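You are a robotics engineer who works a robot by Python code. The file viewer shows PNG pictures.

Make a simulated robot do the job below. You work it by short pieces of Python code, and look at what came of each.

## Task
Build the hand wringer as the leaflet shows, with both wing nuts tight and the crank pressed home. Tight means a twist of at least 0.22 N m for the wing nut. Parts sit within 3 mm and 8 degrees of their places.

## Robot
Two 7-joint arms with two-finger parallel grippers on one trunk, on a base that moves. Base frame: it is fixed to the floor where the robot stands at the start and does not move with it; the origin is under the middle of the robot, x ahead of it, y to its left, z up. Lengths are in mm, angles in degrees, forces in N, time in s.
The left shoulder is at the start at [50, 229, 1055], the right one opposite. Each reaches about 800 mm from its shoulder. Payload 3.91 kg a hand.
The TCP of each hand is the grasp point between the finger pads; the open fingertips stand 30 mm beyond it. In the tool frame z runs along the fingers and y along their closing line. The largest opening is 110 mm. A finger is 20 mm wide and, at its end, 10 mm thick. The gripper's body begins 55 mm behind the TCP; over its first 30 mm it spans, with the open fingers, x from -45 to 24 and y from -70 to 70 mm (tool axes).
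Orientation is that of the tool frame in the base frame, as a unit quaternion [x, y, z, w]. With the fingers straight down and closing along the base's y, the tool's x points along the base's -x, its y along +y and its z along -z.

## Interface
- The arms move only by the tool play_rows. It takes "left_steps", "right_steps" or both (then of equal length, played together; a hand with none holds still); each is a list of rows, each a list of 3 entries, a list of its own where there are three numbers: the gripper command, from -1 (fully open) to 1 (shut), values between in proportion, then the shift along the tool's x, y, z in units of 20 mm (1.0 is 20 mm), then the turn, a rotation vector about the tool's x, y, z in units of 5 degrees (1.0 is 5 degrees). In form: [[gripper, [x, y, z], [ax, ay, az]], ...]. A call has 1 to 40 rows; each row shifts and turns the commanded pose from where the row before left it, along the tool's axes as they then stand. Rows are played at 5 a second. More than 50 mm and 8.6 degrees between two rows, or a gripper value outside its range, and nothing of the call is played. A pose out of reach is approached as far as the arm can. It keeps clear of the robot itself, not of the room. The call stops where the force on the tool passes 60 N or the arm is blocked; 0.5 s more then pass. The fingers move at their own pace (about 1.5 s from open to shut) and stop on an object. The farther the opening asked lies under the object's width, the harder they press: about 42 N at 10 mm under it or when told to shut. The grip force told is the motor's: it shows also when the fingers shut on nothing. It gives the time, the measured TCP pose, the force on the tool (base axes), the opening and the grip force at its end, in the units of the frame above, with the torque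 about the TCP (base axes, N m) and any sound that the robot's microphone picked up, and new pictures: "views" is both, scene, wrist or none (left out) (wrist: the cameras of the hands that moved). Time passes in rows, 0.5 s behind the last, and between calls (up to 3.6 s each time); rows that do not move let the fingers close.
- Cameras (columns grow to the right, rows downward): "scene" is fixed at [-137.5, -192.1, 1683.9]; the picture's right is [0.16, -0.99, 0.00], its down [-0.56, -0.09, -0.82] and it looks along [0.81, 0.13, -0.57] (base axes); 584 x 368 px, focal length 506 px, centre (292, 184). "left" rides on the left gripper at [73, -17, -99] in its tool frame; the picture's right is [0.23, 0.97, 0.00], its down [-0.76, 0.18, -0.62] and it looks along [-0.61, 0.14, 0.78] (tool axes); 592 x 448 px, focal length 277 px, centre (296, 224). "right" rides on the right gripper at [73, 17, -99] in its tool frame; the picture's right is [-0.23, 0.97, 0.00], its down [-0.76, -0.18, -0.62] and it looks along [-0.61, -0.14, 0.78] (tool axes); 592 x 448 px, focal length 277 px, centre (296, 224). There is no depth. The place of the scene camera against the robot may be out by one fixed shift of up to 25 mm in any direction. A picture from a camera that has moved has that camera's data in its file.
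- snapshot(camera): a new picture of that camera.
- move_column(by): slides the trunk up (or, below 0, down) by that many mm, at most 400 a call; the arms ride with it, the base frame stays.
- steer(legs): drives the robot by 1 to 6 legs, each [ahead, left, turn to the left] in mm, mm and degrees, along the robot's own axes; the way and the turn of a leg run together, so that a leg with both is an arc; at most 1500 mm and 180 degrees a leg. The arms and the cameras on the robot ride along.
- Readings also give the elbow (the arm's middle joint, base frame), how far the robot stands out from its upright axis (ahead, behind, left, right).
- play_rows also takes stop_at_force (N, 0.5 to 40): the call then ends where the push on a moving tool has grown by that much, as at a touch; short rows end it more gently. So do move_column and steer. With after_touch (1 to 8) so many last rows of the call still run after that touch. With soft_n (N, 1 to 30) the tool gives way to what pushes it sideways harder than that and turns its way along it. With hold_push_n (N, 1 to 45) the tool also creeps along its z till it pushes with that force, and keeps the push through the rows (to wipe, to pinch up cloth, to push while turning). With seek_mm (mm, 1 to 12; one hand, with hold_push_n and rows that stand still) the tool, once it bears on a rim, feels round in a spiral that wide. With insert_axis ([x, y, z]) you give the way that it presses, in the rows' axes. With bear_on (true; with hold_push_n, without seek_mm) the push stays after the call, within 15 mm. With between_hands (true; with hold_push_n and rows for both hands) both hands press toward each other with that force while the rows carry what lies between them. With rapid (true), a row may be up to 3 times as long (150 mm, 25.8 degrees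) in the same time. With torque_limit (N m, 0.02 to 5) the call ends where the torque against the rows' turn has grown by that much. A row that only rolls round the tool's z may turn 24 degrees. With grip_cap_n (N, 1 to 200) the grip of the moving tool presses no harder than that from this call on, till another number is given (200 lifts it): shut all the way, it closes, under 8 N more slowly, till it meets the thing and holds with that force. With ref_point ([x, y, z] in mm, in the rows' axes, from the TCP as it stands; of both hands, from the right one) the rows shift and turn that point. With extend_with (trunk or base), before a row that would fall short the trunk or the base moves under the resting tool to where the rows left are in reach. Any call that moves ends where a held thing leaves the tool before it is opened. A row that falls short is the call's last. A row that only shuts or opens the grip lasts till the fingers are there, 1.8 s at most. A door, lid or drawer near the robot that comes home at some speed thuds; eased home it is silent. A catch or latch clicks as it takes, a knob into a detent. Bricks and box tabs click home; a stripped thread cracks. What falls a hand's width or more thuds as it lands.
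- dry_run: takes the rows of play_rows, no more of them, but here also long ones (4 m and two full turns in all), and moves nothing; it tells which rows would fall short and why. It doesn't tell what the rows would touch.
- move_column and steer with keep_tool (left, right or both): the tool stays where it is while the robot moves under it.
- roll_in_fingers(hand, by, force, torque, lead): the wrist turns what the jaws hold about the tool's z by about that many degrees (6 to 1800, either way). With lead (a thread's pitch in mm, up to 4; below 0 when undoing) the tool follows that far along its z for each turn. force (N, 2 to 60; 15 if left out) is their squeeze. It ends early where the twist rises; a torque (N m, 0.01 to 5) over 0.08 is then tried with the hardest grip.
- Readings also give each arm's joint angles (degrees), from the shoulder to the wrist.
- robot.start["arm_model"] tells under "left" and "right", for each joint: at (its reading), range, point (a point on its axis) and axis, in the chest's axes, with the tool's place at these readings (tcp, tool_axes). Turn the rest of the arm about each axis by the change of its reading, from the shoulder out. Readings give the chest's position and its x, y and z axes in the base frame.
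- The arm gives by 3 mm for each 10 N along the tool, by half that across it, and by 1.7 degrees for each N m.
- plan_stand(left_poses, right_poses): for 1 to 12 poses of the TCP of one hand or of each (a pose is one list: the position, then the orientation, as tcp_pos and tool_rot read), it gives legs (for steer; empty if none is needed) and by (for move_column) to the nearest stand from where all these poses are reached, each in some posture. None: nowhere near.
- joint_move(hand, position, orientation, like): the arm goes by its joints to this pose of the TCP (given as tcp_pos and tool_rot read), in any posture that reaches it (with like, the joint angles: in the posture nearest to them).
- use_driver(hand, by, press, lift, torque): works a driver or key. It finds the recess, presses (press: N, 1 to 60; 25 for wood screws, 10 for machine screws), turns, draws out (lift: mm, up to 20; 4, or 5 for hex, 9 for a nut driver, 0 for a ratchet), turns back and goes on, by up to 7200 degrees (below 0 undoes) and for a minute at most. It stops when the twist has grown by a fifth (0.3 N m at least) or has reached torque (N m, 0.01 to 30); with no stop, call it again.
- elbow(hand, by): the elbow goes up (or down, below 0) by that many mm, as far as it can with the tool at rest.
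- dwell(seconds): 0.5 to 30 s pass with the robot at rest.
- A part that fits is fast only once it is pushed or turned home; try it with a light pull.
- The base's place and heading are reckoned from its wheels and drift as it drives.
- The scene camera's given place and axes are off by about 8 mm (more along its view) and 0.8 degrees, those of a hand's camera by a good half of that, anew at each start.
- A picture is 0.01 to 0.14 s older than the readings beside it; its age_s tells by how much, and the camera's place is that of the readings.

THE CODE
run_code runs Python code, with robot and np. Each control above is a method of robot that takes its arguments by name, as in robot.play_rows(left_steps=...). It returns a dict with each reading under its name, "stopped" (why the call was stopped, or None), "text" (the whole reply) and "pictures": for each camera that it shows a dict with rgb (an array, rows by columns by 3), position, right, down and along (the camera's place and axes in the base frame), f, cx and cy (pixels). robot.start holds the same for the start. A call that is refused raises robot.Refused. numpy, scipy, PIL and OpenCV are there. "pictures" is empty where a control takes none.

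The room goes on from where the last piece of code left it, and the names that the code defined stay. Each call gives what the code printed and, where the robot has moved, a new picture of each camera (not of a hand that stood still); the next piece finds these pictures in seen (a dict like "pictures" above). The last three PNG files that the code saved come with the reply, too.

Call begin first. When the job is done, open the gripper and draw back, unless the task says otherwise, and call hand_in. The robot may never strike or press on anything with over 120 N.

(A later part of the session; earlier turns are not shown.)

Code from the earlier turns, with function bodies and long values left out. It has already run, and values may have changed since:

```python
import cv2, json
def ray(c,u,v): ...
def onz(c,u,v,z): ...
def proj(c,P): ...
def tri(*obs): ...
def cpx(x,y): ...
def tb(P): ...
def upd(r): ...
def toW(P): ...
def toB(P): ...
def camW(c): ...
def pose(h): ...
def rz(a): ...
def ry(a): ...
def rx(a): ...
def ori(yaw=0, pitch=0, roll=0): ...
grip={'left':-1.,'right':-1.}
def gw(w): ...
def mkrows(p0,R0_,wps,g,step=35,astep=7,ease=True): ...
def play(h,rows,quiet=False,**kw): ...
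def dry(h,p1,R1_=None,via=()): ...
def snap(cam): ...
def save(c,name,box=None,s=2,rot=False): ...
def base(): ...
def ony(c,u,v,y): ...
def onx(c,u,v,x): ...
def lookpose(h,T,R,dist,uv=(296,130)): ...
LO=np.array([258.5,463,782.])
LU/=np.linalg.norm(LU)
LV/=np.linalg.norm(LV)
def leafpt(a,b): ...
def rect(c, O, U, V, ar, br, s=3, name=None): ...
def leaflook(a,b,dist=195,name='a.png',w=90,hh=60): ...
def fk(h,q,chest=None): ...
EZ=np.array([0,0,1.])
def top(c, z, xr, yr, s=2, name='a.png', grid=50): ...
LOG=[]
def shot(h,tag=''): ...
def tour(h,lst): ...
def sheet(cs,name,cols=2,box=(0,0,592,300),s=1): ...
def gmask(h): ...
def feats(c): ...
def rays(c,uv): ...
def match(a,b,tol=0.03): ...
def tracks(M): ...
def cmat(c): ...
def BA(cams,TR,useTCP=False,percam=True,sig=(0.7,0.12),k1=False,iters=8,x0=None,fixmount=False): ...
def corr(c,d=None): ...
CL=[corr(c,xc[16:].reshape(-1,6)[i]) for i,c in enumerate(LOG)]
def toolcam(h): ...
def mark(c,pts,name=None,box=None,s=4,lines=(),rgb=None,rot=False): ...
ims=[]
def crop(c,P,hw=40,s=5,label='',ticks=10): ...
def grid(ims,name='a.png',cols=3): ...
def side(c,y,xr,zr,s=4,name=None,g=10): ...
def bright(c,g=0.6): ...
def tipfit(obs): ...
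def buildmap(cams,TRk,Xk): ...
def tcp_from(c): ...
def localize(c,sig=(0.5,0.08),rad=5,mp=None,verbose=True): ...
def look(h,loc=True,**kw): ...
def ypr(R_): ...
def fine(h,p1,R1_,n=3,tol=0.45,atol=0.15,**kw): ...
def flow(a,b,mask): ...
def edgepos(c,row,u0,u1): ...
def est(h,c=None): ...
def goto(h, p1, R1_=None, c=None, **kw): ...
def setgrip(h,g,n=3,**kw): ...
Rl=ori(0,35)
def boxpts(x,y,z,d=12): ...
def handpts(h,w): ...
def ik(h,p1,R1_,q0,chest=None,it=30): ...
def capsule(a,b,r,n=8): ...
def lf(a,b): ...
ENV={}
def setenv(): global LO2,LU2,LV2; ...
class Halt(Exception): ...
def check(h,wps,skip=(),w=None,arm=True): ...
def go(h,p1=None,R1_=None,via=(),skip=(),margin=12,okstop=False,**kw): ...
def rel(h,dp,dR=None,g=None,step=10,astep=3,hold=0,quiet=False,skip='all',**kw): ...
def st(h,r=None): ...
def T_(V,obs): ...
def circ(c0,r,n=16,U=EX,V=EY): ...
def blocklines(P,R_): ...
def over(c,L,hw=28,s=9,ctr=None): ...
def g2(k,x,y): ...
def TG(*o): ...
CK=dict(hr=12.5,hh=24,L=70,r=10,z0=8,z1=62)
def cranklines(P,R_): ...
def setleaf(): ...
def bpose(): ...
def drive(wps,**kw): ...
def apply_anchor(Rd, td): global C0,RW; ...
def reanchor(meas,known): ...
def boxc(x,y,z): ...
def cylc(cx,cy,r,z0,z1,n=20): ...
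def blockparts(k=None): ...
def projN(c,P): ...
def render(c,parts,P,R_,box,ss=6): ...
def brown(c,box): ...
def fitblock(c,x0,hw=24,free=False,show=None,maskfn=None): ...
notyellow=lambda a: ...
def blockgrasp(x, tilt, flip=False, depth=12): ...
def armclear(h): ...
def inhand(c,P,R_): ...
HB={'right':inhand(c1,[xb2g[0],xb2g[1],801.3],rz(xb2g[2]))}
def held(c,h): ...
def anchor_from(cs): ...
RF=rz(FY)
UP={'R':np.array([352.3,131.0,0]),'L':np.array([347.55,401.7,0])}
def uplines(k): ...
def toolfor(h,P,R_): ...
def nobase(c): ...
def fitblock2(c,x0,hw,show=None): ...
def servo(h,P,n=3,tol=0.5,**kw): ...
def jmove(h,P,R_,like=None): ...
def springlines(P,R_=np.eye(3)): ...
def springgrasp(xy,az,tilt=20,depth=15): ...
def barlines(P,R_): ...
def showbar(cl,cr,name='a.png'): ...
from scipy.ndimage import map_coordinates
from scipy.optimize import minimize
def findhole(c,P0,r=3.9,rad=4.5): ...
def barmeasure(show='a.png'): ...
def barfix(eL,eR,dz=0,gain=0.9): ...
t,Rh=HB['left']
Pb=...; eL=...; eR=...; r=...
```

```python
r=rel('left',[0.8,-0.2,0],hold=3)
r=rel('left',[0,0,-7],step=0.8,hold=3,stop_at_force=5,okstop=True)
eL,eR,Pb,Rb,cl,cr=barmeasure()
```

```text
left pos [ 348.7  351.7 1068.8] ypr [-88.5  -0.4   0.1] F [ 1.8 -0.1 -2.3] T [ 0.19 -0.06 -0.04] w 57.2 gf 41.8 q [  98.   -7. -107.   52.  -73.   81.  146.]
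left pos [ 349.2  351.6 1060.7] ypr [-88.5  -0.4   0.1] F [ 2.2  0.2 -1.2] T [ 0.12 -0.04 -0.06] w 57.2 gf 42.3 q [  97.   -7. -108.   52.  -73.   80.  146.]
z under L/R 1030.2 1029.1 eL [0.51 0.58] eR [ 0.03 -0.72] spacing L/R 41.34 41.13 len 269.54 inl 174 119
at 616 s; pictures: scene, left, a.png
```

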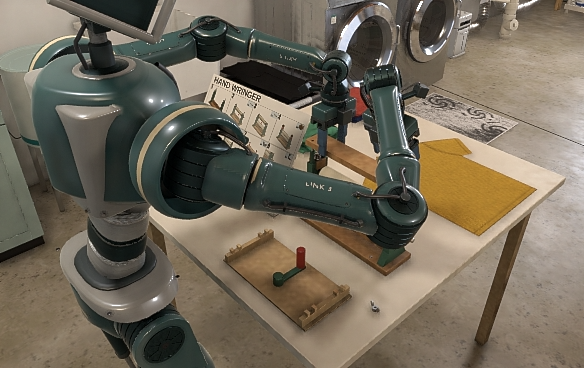

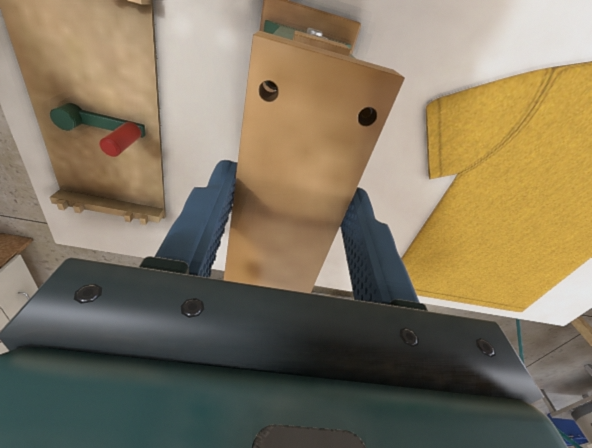

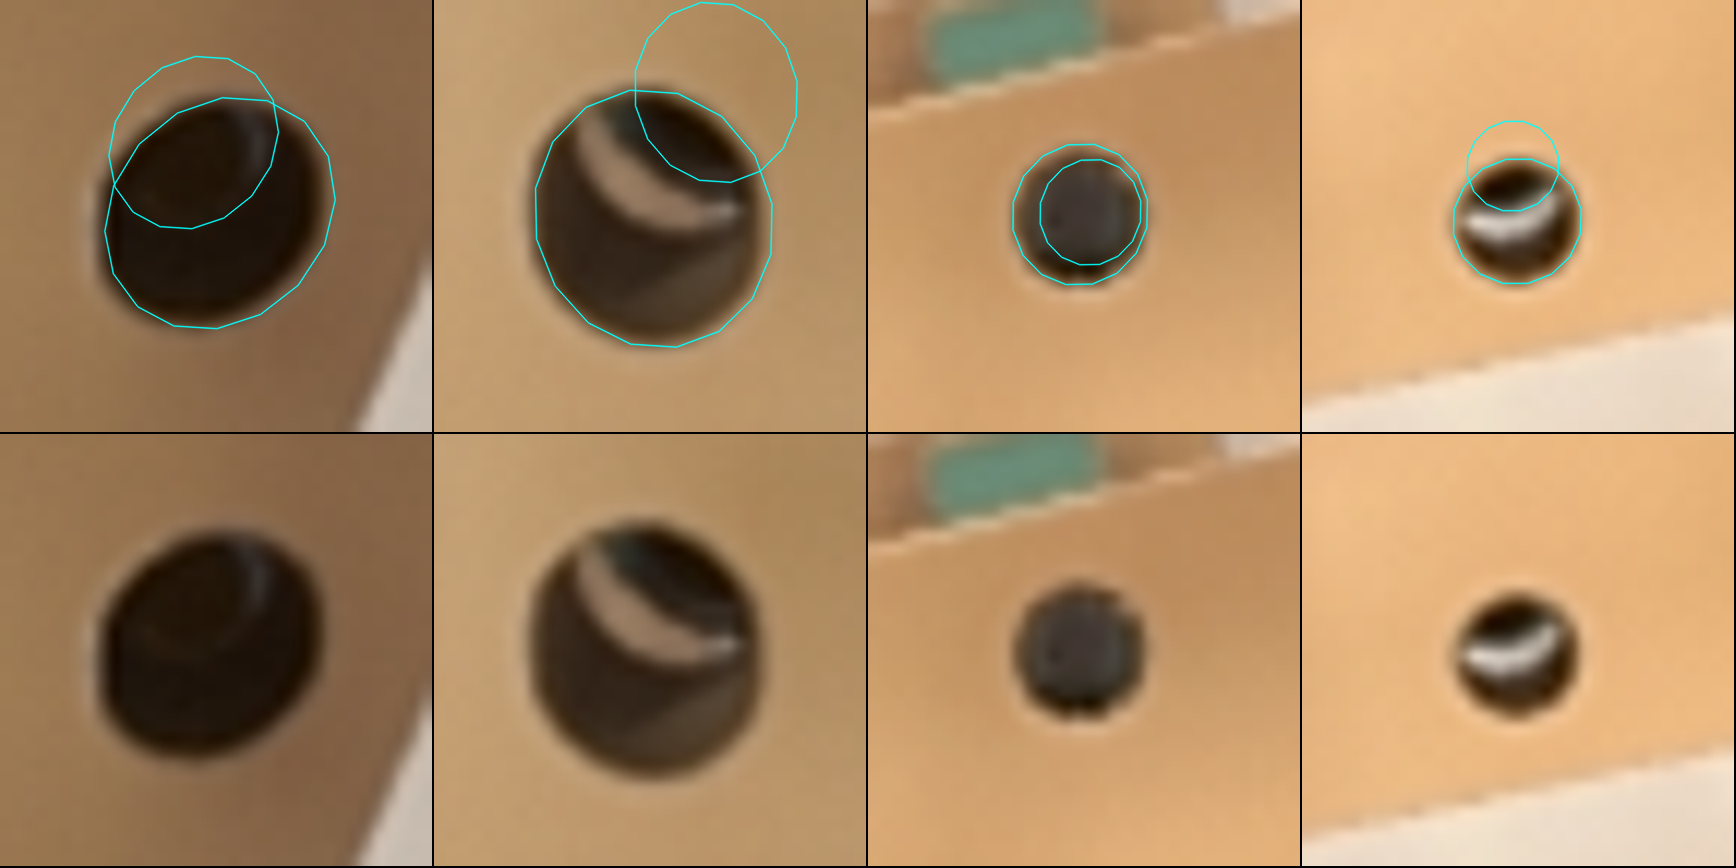

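```python
r=rel('left',[0.7,0,0],hold=3)
r=rel('left',[0,0,-20],step=1.0,hold=3,stop_at_force=6,okstop=True)
eL,eR,Pb,Rb,cl,cr=barmeasure()
```

```text
left pos [ 347.   352.4 1060.9] ypr [-88.5  -0.3   0. ] F [-0.2  0.1 -1.6] T [ 0.16 -0.01 -0.02] w 57.2 gf 41.6 q [  97.   -7. -108.   51.  -73.   80.  146.]
left pos [ 348.7  351.  1047.3] ypr [-88.5   0.2   0.2] F [-0.6  0.8  0.5] T [-0.02 -0.04  0.  ] w 57.2 gf 41.6 q [  96.   -7. -108.   52.  -74.   79.  146.]
    stopped in row 17 (left hand): the force on the tool changed by as much as was asked; the commanded pose now lies on the row's line, as far along as the tool got
z under L/R 1016.2 1016.8 eL [-0.    0.39] eR [-0.92 -0.91] spacing L/R 40.88 40.87 len 269.62 inl 186 121
at 621 s; pictures: scene, left, a.png
```

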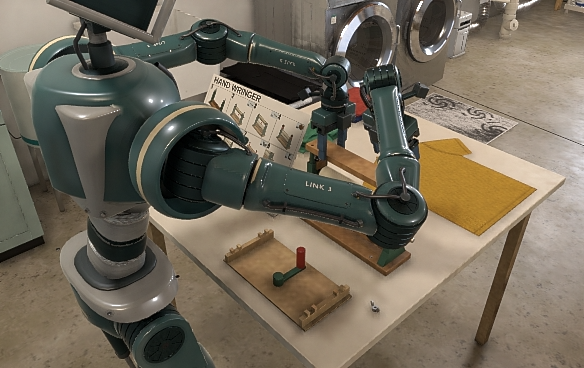

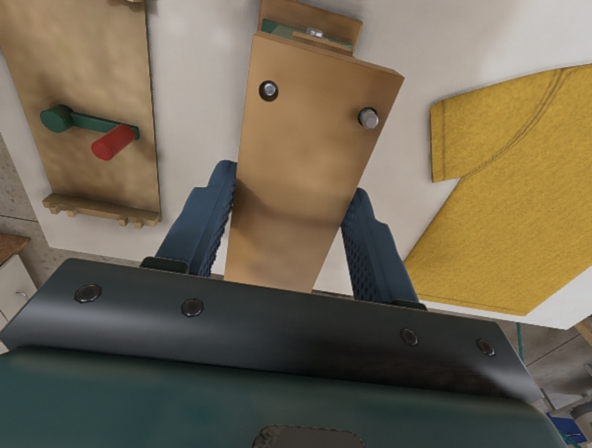

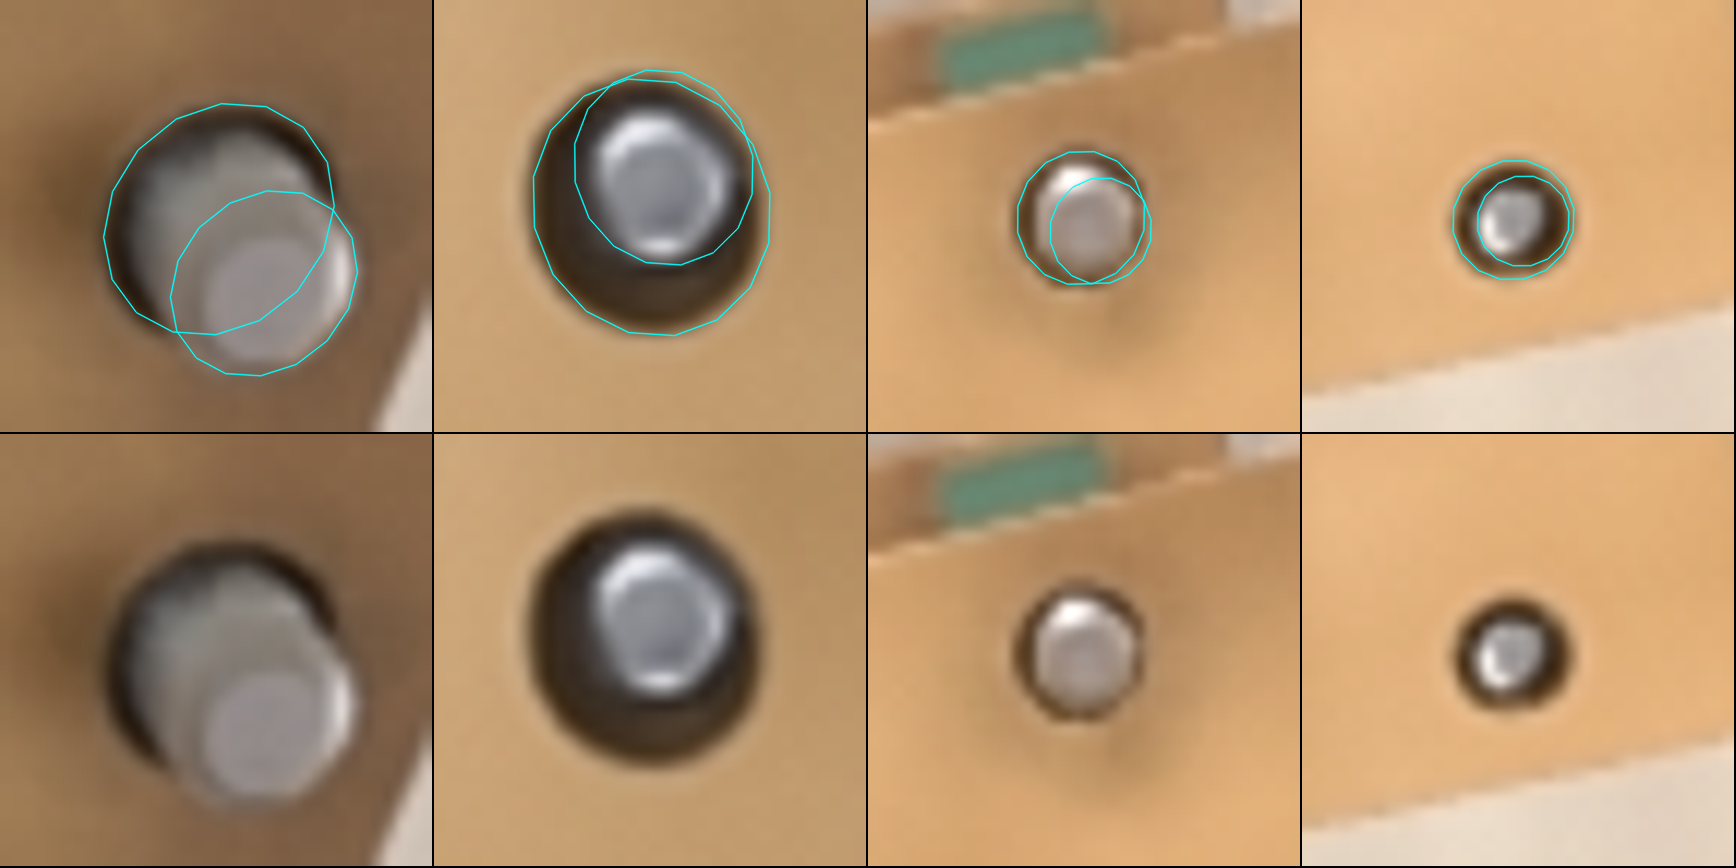

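```python
r=rel('left',[0,0,-2.5],step=0.8,hold=3)
c=look('left',sig=(1.0,0.12));print(held(c,'left')[0])
r=rel('left',[0,0,1.5],step=0.8,hold=2)
r=setgrip('left',gw(76),n=4)
r=rel('left',[0,0,60],step=8,hold=2)
cl=look('left',sig=(1.0,0.12));cr=look('right',sig=(1.0,0.12))
ENV['topbar']=boxpts((319,381),(113,420),(1014,1029),8)
grid([over(cl,[],60,6,ctr=UP['L']+[0,0,1028]),over(cr,[],60,6,ctr=UP['R']+[0,0,1028])],'a.png',2)
```

```text
left pos [ 348.6  351.2 1047.3] ypr [-88.6   0.2   0.2] F [-2.  -1.   4.9] T [ 0.05 -0.1   0.04] w 57.2 gf 42.2 q [  96.   -7. -108.   51.  -74.   79.  146.]
loc n 232 inl 205 d [0.14 0.74 0.46 0.04 0.   0.12] sd [0.19 0.3  0.34 0.04 0.03 0.02]
[ 347.27  401.79 1016.25]
left pos [ 348.7  351.2 1047.3] ypr [-88.6   0.2   0.2] F [0.4 1.3 0.6] T [ 0.02 -0.01  0.  ] w 57.2 gf 41.9 q [  96.   -7. -108.   52.  -74.   79.  146.]
left pos [ 348.   353.4 1046.8] ypr [-88.7  -0.1  -0.2] F [-0.5  0.2  0.1] T [0.03 0.01 0.  ] w 76.4 gf 0.0 q [  96.   -8. -108.   51.  -74.   80.  146.]
left pos [ 348.5  352.3 1107.4] ypr [-88.7  -0.1  -0.2] F [-1.1  1.1 -0.5] T [ 0.02  0.   -0.02] w 76.4 gf 0.1 q [ 101.   -7. -105.   51.  -71.   85.  146.]
loc n 212 inl 187 d [ 1.01  0.64 -0.56  0.04 -0.01  0.14] sd [0.2  0.3  0.28 0.03 0.02 0.02]
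loc n 169 inl 121 d [-0.47  0.24  0.9   0.05 -0.02  0.04] sd [0.34 0.3  0.25 0.02 0.03 0.02]
at 627 s; pictures: scene, left, a.png
```

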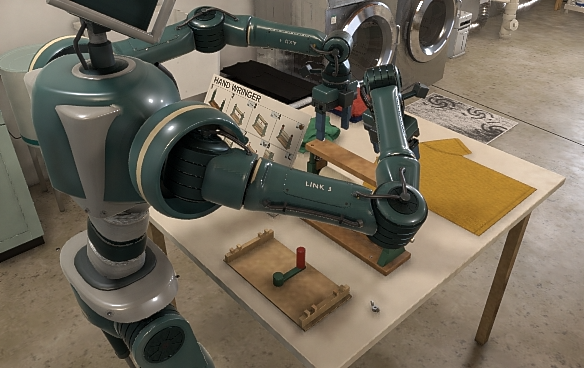

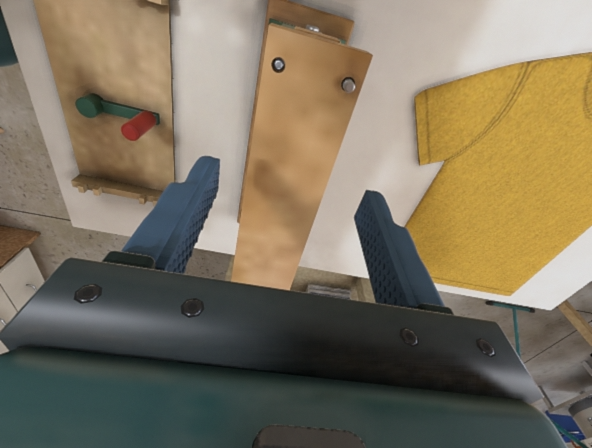

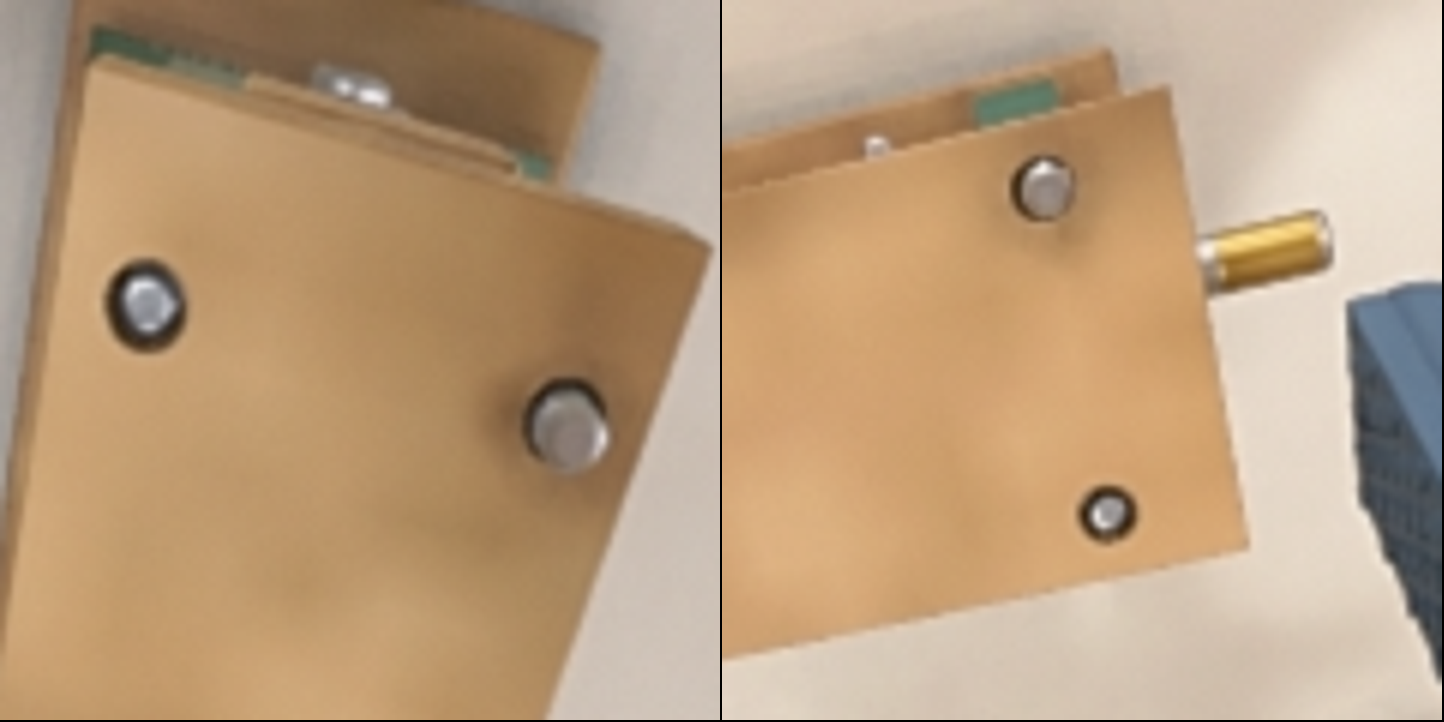

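```python
import inspect
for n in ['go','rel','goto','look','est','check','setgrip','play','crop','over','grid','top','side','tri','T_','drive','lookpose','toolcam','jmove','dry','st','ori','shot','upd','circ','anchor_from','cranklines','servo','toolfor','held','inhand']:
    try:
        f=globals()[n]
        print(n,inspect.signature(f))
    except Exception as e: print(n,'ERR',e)
print(ENV)
print(grip)
st('left');st('right')
r=robot.snapshot(camera='scene')
from PIL import Image
Image.fromarray(r['pictures']['scene']['rgb']).resize((1168,736),Image.LANCZOS).save('scene.png')
```

```text
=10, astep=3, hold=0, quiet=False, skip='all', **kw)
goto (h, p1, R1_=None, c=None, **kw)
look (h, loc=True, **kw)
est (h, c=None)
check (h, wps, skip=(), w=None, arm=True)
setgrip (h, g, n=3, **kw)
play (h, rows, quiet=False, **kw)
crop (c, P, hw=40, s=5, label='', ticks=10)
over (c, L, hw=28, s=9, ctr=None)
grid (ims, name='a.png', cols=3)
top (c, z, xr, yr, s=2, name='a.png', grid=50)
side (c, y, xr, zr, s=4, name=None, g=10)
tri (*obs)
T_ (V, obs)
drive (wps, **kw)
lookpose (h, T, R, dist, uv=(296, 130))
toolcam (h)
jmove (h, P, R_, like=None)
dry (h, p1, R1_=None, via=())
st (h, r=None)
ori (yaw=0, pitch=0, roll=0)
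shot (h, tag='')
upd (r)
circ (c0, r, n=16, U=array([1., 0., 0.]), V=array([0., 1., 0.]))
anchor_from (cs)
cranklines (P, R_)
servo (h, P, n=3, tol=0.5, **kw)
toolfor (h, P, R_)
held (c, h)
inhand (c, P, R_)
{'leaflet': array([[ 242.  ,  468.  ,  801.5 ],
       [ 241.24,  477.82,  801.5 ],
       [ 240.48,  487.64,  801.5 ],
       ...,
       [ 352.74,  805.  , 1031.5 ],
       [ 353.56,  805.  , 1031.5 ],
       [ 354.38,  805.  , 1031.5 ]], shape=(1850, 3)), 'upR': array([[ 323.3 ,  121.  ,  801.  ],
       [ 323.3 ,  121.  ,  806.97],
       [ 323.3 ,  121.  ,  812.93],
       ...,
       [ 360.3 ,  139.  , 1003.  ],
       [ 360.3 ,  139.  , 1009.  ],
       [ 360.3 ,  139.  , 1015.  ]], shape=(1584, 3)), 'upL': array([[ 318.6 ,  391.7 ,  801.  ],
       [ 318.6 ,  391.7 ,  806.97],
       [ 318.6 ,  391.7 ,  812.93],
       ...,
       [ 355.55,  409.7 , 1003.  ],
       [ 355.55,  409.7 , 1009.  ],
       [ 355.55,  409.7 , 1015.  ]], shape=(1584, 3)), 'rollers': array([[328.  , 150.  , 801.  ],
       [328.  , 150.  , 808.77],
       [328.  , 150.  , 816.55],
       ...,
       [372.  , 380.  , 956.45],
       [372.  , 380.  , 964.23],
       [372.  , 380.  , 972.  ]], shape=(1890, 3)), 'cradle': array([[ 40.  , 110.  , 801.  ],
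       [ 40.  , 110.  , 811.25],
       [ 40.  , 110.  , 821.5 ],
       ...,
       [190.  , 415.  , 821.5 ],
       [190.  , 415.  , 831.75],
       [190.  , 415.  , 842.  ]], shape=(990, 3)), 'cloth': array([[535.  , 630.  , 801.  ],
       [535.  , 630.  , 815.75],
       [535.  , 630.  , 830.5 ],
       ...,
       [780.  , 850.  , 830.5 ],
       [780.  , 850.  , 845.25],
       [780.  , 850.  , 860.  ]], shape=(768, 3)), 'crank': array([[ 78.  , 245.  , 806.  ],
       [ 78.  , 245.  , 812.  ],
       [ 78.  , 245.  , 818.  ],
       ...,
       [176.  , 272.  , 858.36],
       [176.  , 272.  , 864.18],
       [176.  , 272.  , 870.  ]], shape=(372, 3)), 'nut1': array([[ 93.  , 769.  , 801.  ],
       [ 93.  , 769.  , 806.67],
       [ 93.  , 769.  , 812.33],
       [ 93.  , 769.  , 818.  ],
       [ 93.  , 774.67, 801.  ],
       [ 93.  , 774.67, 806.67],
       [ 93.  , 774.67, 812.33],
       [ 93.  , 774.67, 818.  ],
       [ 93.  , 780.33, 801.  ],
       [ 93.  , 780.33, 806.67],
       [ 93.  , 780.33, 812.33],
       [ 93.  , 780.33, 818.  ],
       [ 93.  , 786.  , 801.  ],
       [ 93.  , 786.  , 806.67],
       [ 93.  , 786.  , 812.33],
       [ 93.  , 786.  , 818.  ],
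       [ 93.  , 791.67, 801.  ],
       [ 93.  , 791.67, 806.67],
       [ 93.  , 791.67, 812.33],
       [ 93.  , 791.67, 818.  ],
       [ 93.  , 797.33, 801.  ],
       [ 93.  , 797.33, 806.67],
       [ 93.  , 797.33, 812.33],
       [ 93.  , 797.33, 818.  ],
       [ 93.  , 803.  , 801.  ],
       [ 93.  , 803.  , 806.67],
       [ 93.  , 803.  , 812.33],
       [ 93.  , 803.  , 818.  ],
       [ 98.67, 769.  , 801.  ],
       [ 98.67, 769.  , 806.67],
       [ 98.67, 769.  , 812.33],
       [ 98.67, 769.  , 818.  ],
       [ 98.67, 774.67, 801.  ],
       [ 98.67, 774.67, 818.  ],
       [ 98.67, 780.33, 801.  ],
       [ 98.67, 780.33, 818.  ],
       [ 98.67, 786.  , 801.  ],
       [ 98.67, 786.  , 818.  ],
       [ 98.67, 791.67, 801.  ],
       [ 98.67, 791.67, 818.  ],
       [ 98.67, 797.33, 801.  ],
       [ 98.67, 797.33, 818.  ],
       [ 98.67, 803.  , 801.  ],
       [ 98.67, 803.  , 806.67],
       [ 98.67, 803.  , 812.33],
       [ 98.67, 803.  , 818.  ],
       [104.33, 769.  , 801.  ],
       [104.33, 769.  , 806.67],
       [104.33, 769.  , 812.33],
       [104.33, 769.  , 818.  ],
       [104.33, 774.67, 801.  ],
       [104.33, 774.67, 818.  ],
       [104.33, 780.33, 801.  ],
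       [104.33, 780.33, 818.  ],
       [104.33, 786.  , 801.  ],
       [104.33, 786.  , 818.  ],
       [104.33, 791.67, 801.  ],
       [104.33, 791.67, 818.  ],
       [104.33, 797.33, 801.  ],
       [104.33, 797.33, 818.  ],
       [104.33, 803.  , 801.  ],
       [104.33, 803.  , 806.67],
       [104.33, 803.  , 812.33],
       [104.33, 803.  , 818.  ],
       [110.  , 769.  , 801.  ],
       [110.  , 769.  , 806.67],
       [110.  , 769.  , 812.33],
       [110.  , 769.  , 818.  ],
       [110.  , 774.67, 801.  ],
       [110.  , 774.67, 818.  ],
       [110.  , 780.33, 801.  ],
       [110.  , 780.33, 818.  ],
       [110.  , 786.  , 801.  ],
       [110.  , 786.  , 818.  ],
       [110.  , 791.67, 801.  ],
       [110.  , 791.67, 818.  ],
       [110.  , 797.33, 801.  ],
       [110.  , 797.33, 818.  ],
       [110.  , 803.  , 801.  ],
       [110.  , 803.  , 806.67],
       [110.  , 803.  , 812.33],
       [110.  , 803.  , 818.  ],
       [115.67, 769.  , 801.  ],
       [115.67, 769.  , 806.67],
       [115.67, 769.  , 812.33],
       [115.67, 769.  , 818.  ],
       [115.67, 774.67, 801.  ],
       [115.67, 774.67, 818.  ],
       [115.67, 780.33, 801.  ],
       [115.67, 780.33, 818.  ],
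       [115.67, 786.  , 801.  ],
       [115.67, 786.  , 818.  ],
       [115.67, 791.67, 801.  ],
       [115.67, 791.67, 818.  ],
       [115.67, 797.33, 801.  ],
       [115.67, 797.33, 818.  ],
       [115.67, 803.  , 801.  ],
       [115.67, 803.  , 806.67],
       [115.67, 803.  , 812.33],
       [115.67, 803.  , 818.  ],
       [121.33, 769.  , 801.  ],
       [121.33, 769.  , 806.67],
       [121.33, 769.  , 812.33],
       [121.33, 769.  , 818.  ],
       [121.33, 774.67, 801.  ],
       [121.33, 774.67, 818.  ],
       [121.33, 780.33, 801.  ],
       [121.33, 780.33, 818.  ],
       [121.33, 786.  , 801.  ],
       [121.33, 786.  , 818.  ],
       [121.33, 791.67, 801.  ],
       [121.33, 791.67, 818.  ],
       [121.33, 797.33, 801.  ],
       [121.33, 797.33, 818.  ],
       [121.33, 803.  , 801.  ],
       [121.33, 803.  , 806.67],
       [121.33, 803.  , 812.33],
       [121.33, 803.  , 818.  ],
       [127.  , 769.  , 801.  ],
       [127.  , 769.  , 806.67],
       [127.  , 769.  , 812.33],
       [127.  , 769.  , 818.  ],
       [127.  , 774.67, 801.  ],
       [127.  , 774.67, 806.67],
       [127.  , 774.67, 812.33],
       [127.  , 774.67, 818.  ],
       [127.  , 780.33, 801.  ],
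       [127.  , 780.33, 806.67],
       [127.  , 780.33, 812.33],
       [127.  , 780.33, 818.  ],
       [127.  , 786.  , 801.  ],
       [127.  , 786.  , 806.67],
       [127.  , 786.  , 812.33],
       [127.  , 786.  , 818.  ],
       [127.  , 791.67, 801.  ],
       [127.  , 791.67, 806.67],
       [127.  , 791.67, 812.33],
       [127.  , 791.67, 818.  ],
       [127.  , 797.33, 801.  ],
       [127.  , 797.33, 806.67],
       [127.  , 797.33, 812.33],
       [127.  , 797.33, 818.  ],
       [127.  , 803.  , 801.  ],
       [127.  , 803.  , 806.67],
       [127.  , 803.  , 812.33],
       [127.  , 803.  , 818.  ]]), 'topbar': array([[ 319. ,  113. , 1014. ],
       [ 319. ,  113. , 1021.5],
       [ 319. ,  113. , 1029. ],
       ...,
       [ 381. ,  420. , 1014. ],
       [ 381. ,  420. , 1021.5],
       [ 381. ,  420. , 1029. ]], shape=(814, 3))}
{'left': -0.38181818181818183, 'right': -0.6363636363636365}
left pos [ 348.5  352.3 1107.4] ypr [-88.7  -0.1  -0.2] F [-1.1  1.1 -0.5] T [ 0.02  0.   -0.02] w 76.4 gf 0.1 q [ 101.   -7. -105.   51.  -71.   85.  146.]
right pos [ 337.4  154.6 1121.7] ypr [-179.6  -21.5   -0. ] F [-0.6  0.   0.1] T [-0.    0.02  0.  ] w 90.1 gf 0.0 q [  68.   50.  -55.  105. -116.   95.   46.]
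at 627 s; pictures: scene.png
```

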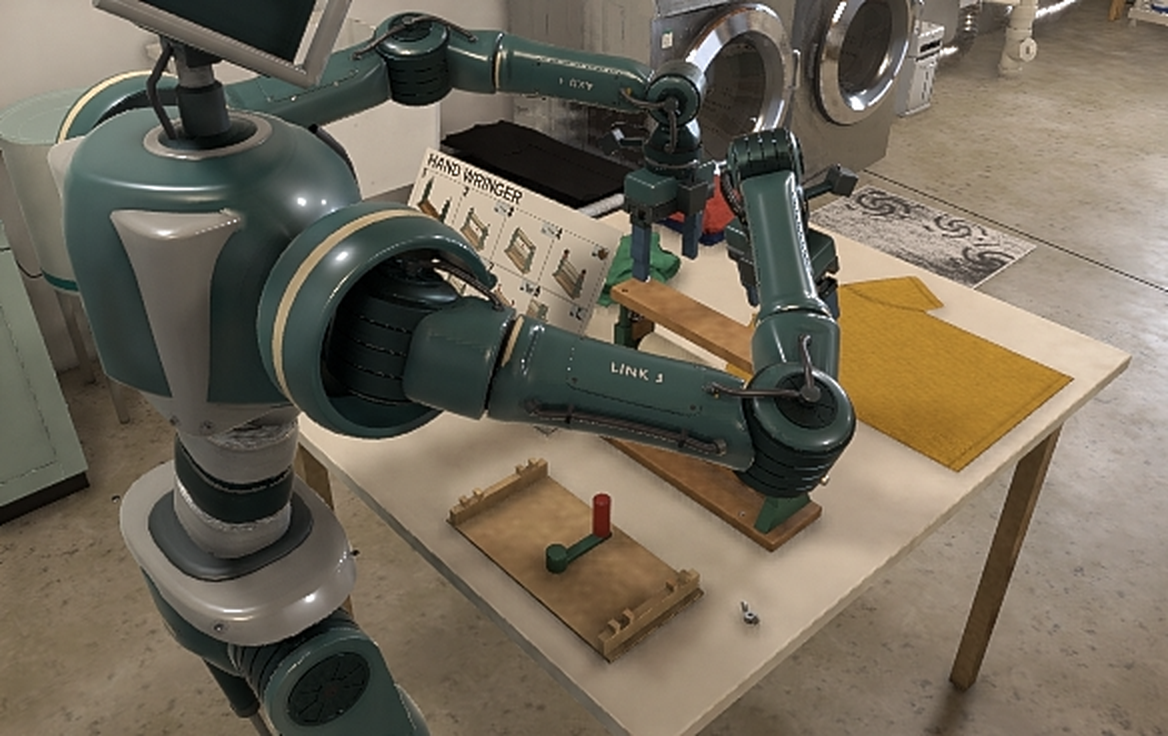

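```python
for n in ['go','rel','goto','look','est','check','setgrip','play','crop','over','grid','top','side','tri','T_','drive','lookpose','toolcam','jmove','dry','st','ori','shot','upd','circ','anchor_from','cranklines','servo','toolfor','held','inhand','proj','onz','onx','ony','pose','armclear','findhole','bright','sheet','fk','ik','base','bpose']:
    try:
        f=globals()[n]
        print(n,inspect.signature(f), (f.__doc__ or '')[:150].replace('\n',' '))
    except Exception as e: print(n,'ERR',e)
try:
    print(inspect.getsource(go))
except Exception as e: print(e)
print(CK)
print(len(LOG), len(CL))
print(base(), bpose())
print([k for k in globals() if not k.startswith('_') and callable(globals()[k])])
```

```text
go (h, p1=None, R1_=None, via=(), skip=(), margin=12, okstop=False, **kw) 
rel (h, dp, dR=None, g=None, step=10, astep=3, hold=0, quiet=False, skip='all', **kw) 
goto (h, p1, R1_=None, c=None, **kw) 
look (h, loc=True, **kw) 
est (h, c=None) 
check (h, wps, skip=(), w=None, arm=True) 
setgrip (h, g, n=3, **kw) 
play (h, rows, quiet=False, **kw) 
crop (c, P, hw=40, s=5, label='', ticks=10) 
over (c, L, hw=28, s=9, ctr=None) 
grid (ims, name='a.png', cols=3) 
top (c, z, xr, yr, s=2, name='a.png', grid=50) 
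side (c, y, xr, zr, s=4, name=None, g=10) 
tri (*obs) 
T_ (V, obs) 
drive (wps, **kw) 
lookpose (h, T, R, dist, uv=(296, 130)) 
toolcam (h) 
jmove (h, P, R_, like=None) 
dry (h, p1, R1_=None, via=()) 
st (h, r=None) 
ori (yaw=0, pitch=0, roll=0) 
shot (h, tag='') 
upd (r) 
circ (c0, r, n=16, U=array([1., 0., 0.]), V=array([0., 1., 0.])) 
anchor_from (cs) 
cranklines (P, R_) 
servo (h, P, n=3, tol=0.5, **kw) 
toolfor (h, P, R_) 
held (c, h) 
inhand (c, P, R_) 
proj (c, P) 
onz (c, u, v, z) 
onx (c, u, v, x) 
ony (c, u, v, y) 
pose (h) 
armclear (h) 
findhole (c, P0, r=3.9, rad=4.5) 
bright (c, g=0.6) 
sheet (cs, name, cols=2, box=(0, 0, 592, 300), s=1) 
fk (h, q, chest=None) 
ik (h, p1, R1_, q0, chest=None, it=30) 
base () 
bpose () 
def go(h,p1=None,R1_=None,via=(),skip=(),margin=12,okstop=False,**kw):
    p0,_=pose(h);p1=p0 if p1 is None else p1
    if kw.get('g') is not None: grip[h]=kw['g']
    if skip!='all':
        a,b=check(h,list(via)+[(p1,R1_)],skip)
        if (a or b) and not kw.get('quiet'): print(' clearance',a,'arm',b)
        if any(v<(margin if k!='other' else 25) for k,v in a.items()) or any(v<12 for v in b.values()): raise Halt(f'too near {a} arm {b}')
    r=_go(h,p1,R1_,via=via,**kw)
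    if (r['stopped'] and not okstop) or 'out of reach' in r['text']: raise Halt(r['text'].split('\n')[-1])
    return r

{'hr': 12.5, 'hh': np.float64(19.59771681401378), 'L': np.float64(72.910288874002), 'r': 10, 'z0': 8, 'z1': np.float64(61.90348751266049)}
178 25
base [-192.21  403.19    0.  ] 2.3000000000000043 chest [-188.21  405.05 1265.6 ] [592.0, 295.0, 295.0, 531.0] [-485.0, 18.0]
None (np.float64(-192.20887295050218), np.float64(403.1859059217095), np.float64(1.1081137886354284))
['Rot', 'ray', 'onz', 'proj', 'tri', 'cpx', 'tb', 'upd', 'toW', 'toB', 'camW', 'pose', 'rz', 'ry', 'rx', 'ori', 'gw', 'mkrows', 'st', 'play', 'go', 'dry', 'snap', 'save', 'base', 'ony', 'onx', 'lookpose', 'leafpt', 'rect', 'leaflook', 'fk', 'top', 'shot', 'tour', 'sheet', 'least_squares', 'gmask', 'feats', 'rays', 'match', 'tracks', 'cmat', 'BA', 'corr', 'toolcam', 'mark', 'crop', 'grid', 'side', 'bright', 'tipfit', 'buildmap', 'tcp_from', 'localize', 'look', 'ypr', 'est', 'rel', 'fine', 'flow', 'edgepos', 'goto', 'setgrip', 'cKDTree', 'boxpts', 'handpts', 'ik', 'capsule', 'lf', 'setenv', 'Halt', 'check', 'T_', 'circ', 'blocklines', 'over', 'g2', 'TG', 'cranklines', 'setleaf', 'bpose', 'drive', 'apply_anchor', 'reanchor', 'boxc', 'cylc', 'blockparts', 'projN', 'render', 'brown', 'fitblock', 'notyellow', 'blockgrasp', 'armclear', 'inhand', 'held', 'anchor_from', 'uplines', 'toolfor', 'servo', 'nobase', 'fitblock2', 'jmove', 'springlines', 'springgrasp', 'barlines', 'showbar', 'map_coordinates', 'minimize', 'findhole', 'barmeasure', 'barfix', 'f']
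at 627 s; pictures: none, as the robot has not moved
```

```python
A=np.array
go('left',A([300,420,1135.]),ori(271),skip=('topbar',))
go('left',A([120,720,1000.]),ori(60),via=[(A([220,520,1135.]),ori(200)),(A([140,640,1100.]),ori(130))])
```

```text
 clearance {'upL': 49} arm {}
left pos [ 300.4  419.9 1135.3] ypr [-89.   -0.1   0.2] F [-0.2  0.2 -0.2] T [-0.01  0.02 -0.02] w 76.4 gf 0.1 q [ 108.   11. -104.   79.  -71.   83.  155.]
left pos [116.9 719.8 999.5] ypr [60.3  0.1  0.1] F [-0.   0.4  0. ] T [0.   0.01 0.  ] w 76.4 gf 0.2 q [  90.   80. -108.  132. -102.   77.  -68.]
at 636 s; pictures: scene, left
```

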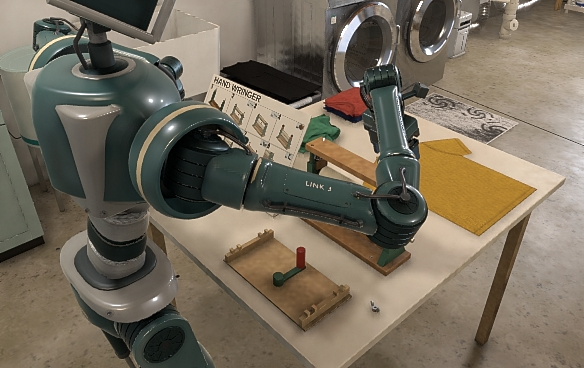

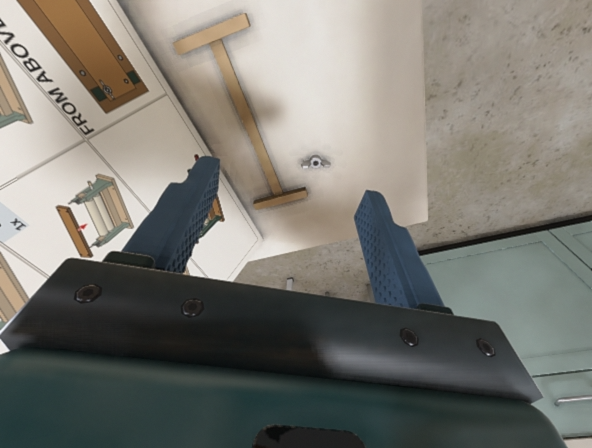

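```python
Rr=ori(0,22)@rz(180)
go('right',A([215,50,930.]),Rr,via=[(A([260,80,1121.]),Rr),(A([215,50,1050.]),Rr)],skip=('topbar',))
```

```text
right pos [218.   49.6 928.6] ypr [-180.   -22.    -0.1] F [ 0.2 -0.3  0.2] T [-0.02  0.01  0.  ] w 90.1 gf 0.0 q [  35.   79.  -63.  118. -129.   56.   50.]
at 639 s; pictures: scene, right
```

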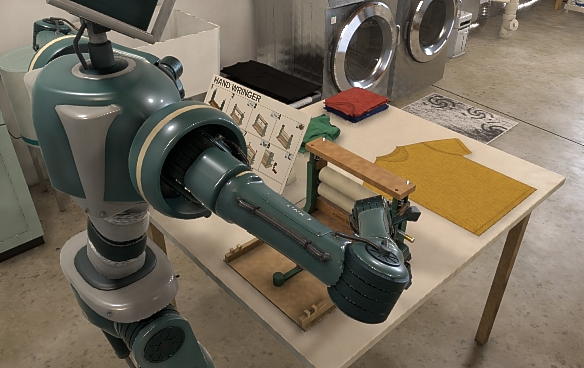

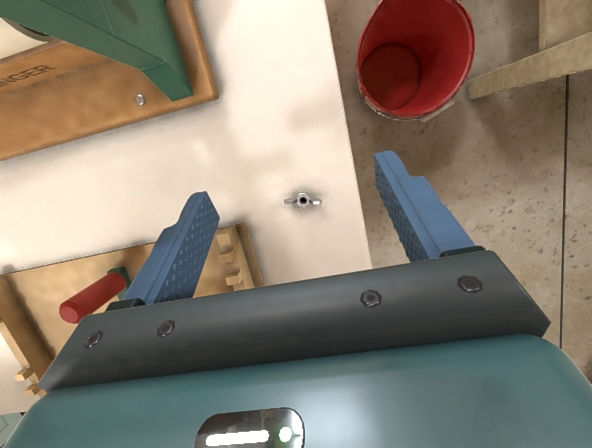

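```python
V=[look('right')]
P=onz(V[0],302,200,809);print(P)
go('right',lookpose('right',P,Rr,150,(296,170)),Rr,hold=2)
V.append(look('right'))
print(pose('right')[0])
ims=[crop(c,P,30,9) for c in V];grid(ims,'a.png',2)
print(LO,LU,LV,ypr(Rl))
```

```text
loc n 79 inl 63 d [ 0.12  0.24  0.02  0.05 -0.06  0.11] sd [0.32 0.38 0.47 0.03 0.03 0.04]
[204.79  55.42 809.  ]
 clearance {'cradle': 2, 'table': 5} arm {}
Traceback (most recent call last):
  File "code137", line 3, in <module>
    go('right',lookpose('right',P,Rr,150,(296,170)),Rr,hold=2)
    ~~^^^^^^^^^^^^^^^^^^^^^^^^^^^^^^^^^^^^^^^^^^^^^^^^^^^^^^^^
  File "code49", line 72, in go
    if any(v<(margin if k!='other' else 25) for k,v in a.items()) or any(v<12 for v in b.values()): raise Halt(f'too near {a} arm {b}')
                                                                                                    ^^^^^^^^^^^^^^^^^^^^^^^^^^^^^^^^^^^
Halt: too near {'cradle': 2, 'table': 5} arm {}
at 639 s; pictures: none, as the robot has not moved
```

```python
setgrip('right',gw(44),4,grip_cap_n=200)
N2=P.copy()
go('right',lookpose('right',N2,Rr,170,(296,165)),Rr,hold=2)
V.append(look('right'))
print(pose('right')[0])
ims=[crop(c,N2,30,9) for c in V];grid(ims,'a.png',2)
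print(LO,LU,LV,ypr(Rl))
```

```text
right pos [218.7  49.9 928.2] ypr [-180.   -22.    -0.1] F [ 0.2 -0.6  0.5] T [-0.01  0.02  0.04] w 44.0 gf 0.1 q [  35.   79.  -62.  118. -129.   56.   50.]
 clearance {'cradle': 18, 'table': 26} arm {}
right pos [183.7  57.1 860.6] ypr [-180.   -22.    -0.1] F [ 0.2 -0.6  0.5] T [ 0.03 -0.02  0.02] w 44.0 gf 0.1 q [  26.   76.  -67.  116. -143.   48.   59.]
loc n 75 inl 65 d [ 0.05  0.05 -0.2   0.06 -0.05  0.09] sd [0.47 0.46 0.48 0.03 0.03 0.04]
[183.74  57.09 860.6 ]
[258.5 463.  782. ] [-0.08  1.    0.  ] [0.47 0.04 0.88] [ 0. 35.  0.]
at 642 s; pictures: scene, right, a.png
```

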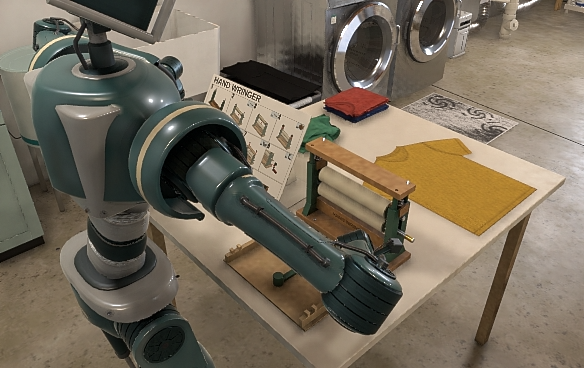

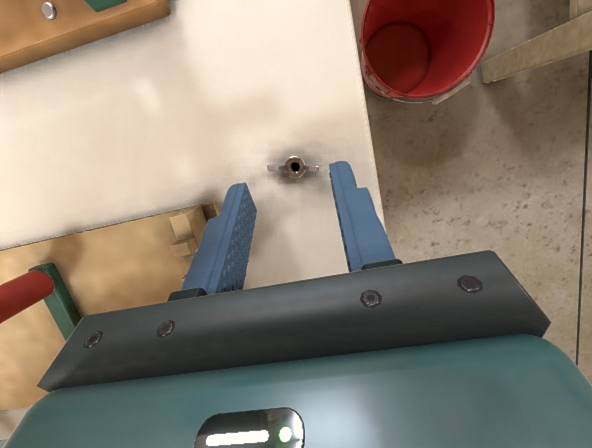

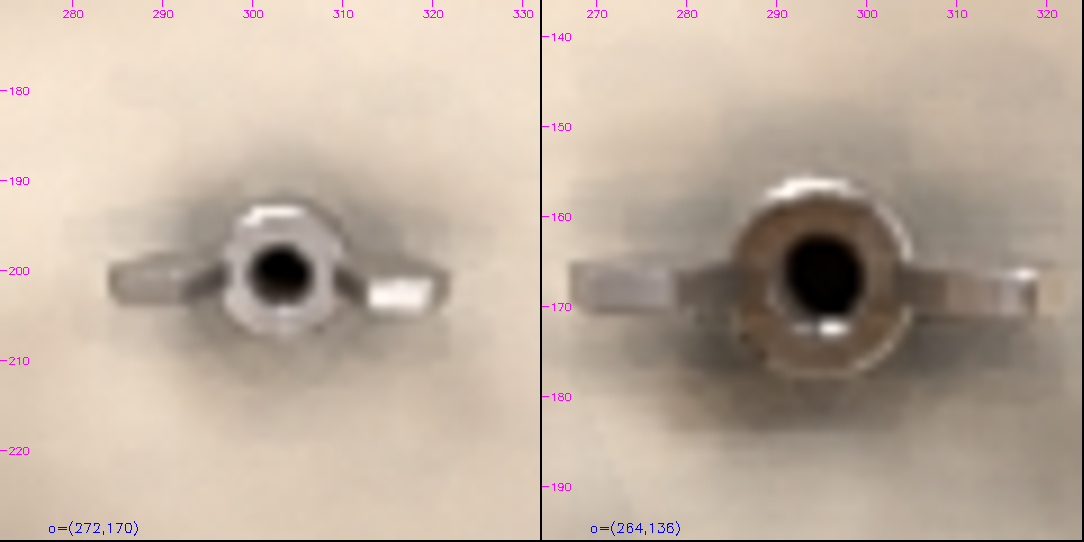

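```python
N2=T_(V,[(0,303.2,200.3),(1,295.0,167.0)])
for k,(a,b) in enumerate([((284,201.3),(322,202.6)),((267.2,167.7),(323,168.6))]):
    pa,pb=onz(V[k],*a,816),onz(V[k],*b,816);d=pb-pa;print(pa,pb,(pa+pb)/2,np.linalg.norm(d),np.degrees(np.arctan2(d[1],d[0])))
print(onz(V[0],303.2,200.3,809),onz(V[1],295,167,809))
cl=look('left');N1=onz(cl,316,161,809);print(N1)
setgrip('left',gw(44),4)
Rl1=ori(60,0)
go('left',lookpose('left',N1,Rl1,185,(296,150)),Rl1,hold=2,skip=('nut1',))
VL=[cl,look('left')]
grid([crop(c,N1,30,9) for c in VL],'a.png',2)
```

```text
[203.81  54.98 806.52] 0.46
[208.16  70.39 816.  ] [200.45  38.17 816.  ] [204.31  54.28 816.  ] 33.12637477437068 -103.47239004146303
[207.59  70.87 816.  ] [200.09  38.13 816.  ] [203.84  54.5  816.  ] 33.5854774519527 -102.89139599027283
[204.31  54.42 809.  ] [203.98  55.02 809.  ]
loc n 16 inl 13 d [-0.87  0.23 -0.69  0.03  0.16  0.02] sd [0.39 0.34 0.35 0.06 0.04 0.06]
[109.34 784.24 809.  ]
left pos [116.8 719.7 999.6] ypr [60.4  0.   0.1] F [ 0.7 -0.4  0.7] T [-0.01  0.01  0.  ] w 44.4 gf 0.1 q [  90.   80. -108.  132. -102.   77.  -68.]
 clearance {'table': 48} arm {}
left pos [112.8 784.3 881.4] ypr [59.8  0.   0.2] F [-0.  -0.9  1.1] T [-0.02 -0.01  0.  ] w 44.4 gf 0.1 q [  76.   80. -115.  116. -112.   57.  -78.]
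loc n 2 inl 2 d [-0.1   0.01  0.07  0.02  0.07  0.02] sd [0.49 0.5  0.49 0.08 0.05 0.08]
at 645 s; pictures: scene, left, a.png
```

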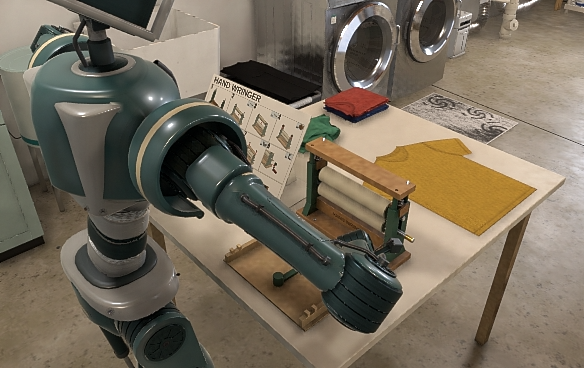

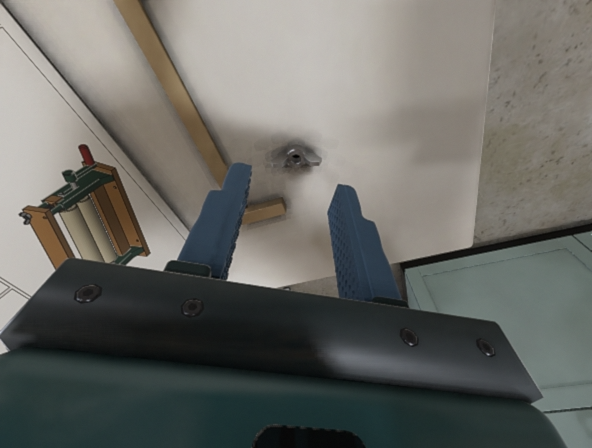

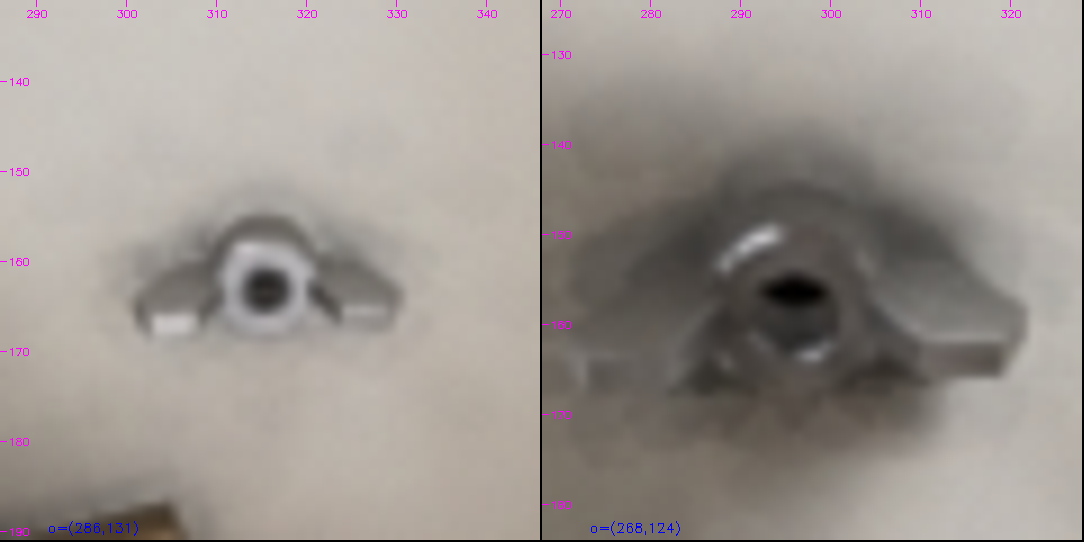

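```python
N1=T_(VL,[(0,315.4,163.2),(1,296,158.7)])
wa=T_(VL,[(0,302.8,167.2),(1,272.3,165.3)]);wb=T_(VL,[(0,329,165.7),(1,319.3,163.7)])
d=wb-wa;az1=np.degrees(np.arctan2(d[1],d[0]));print(np.linalg.norm(d),az1,(wa+wb)/2)
U=d/np.linalg.norm(d);U[2]=0;Nn=np.cross(EZ,U) if 'EZ' in globals() else np.cross([0,0,1],U)
ims=[]
for c in VL:
    s_=np.sign((c['position']-N1)@Nn)
    im=np.ascontiguousarray(rect(bright(c,0.6),A([N1[0],N1[1],801.3])+s_*1.6*Nn,U,A([0,0,1.]),(-22,22),(24,-6),12))
    for z in range(0,24,4): cv2.line(im,(0,(24-z)*12),(14,(24-z)*12),(255,0,255),1);cv2.putText(im,str(z),(16,(24-z)*12+4),0,0.4,(255,0,255),1)
    for a in range(-20,21,5): cv2.line(im,((a+22)*12,0),((a+22)*12,10),(255,0,255),1)
    ims.append(im)
grid(ims,'a.png',2)
```

```text
[110.14 781.91 819.51] 0.65
[123.04 776.21 832.27] 0.46
[ 96.49 786.06 825.89] 1.15
29.030952668667897 159.65027273603118 [109.76 781.14 829.08]
at 645 s; pictures: a.png
```

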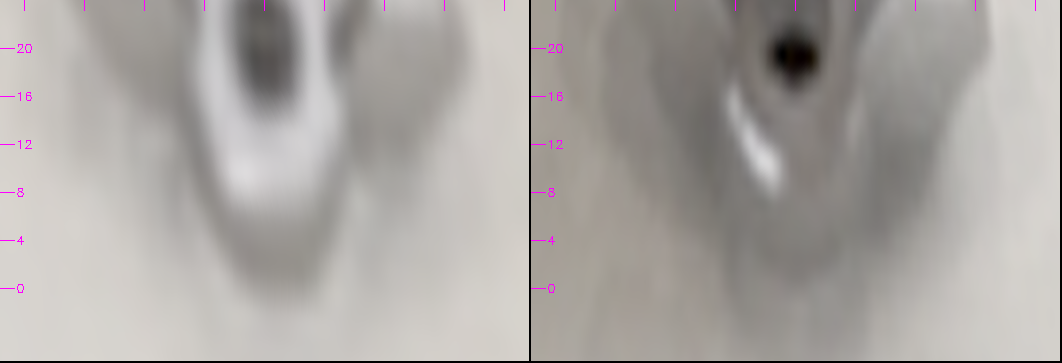

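```python
N1=onz(VL[1],296,158.7,809.5);print(N1,onz(VL[0],315.4,163.2,809.5))
R2=ori(70,28)
go('left',lookpose('left',N1,R2,190,(296,110)),R2,hold=2)
VL.append(look('left'))
grid([crop(bright(c,0.7),N1,30,9) for c in VL[1:]],'a.png',2)
```

```text
[111.74 786.79 809.5 ] [110.61 786.43 809.5 ]
 clearance {'nut1': 35, 'table': 51} arm {}
left pos [100.3 769.9 892.4] ypr [70.4 28.2 -0.4] F [-0.3 -0.1  0.2] T [-0.02 -0.03  0.02] w 44.4 gf 0.1 q [  69.   70. -117.  128. -146.   83.  -34.]
loc n 0 inl 0 d [0. 0. 0. 0. 0. 0.] sd [0.5  0.5  0.5  0.08 0.08 0.08]
at 646 s; pictures: scene, left, a.png
```

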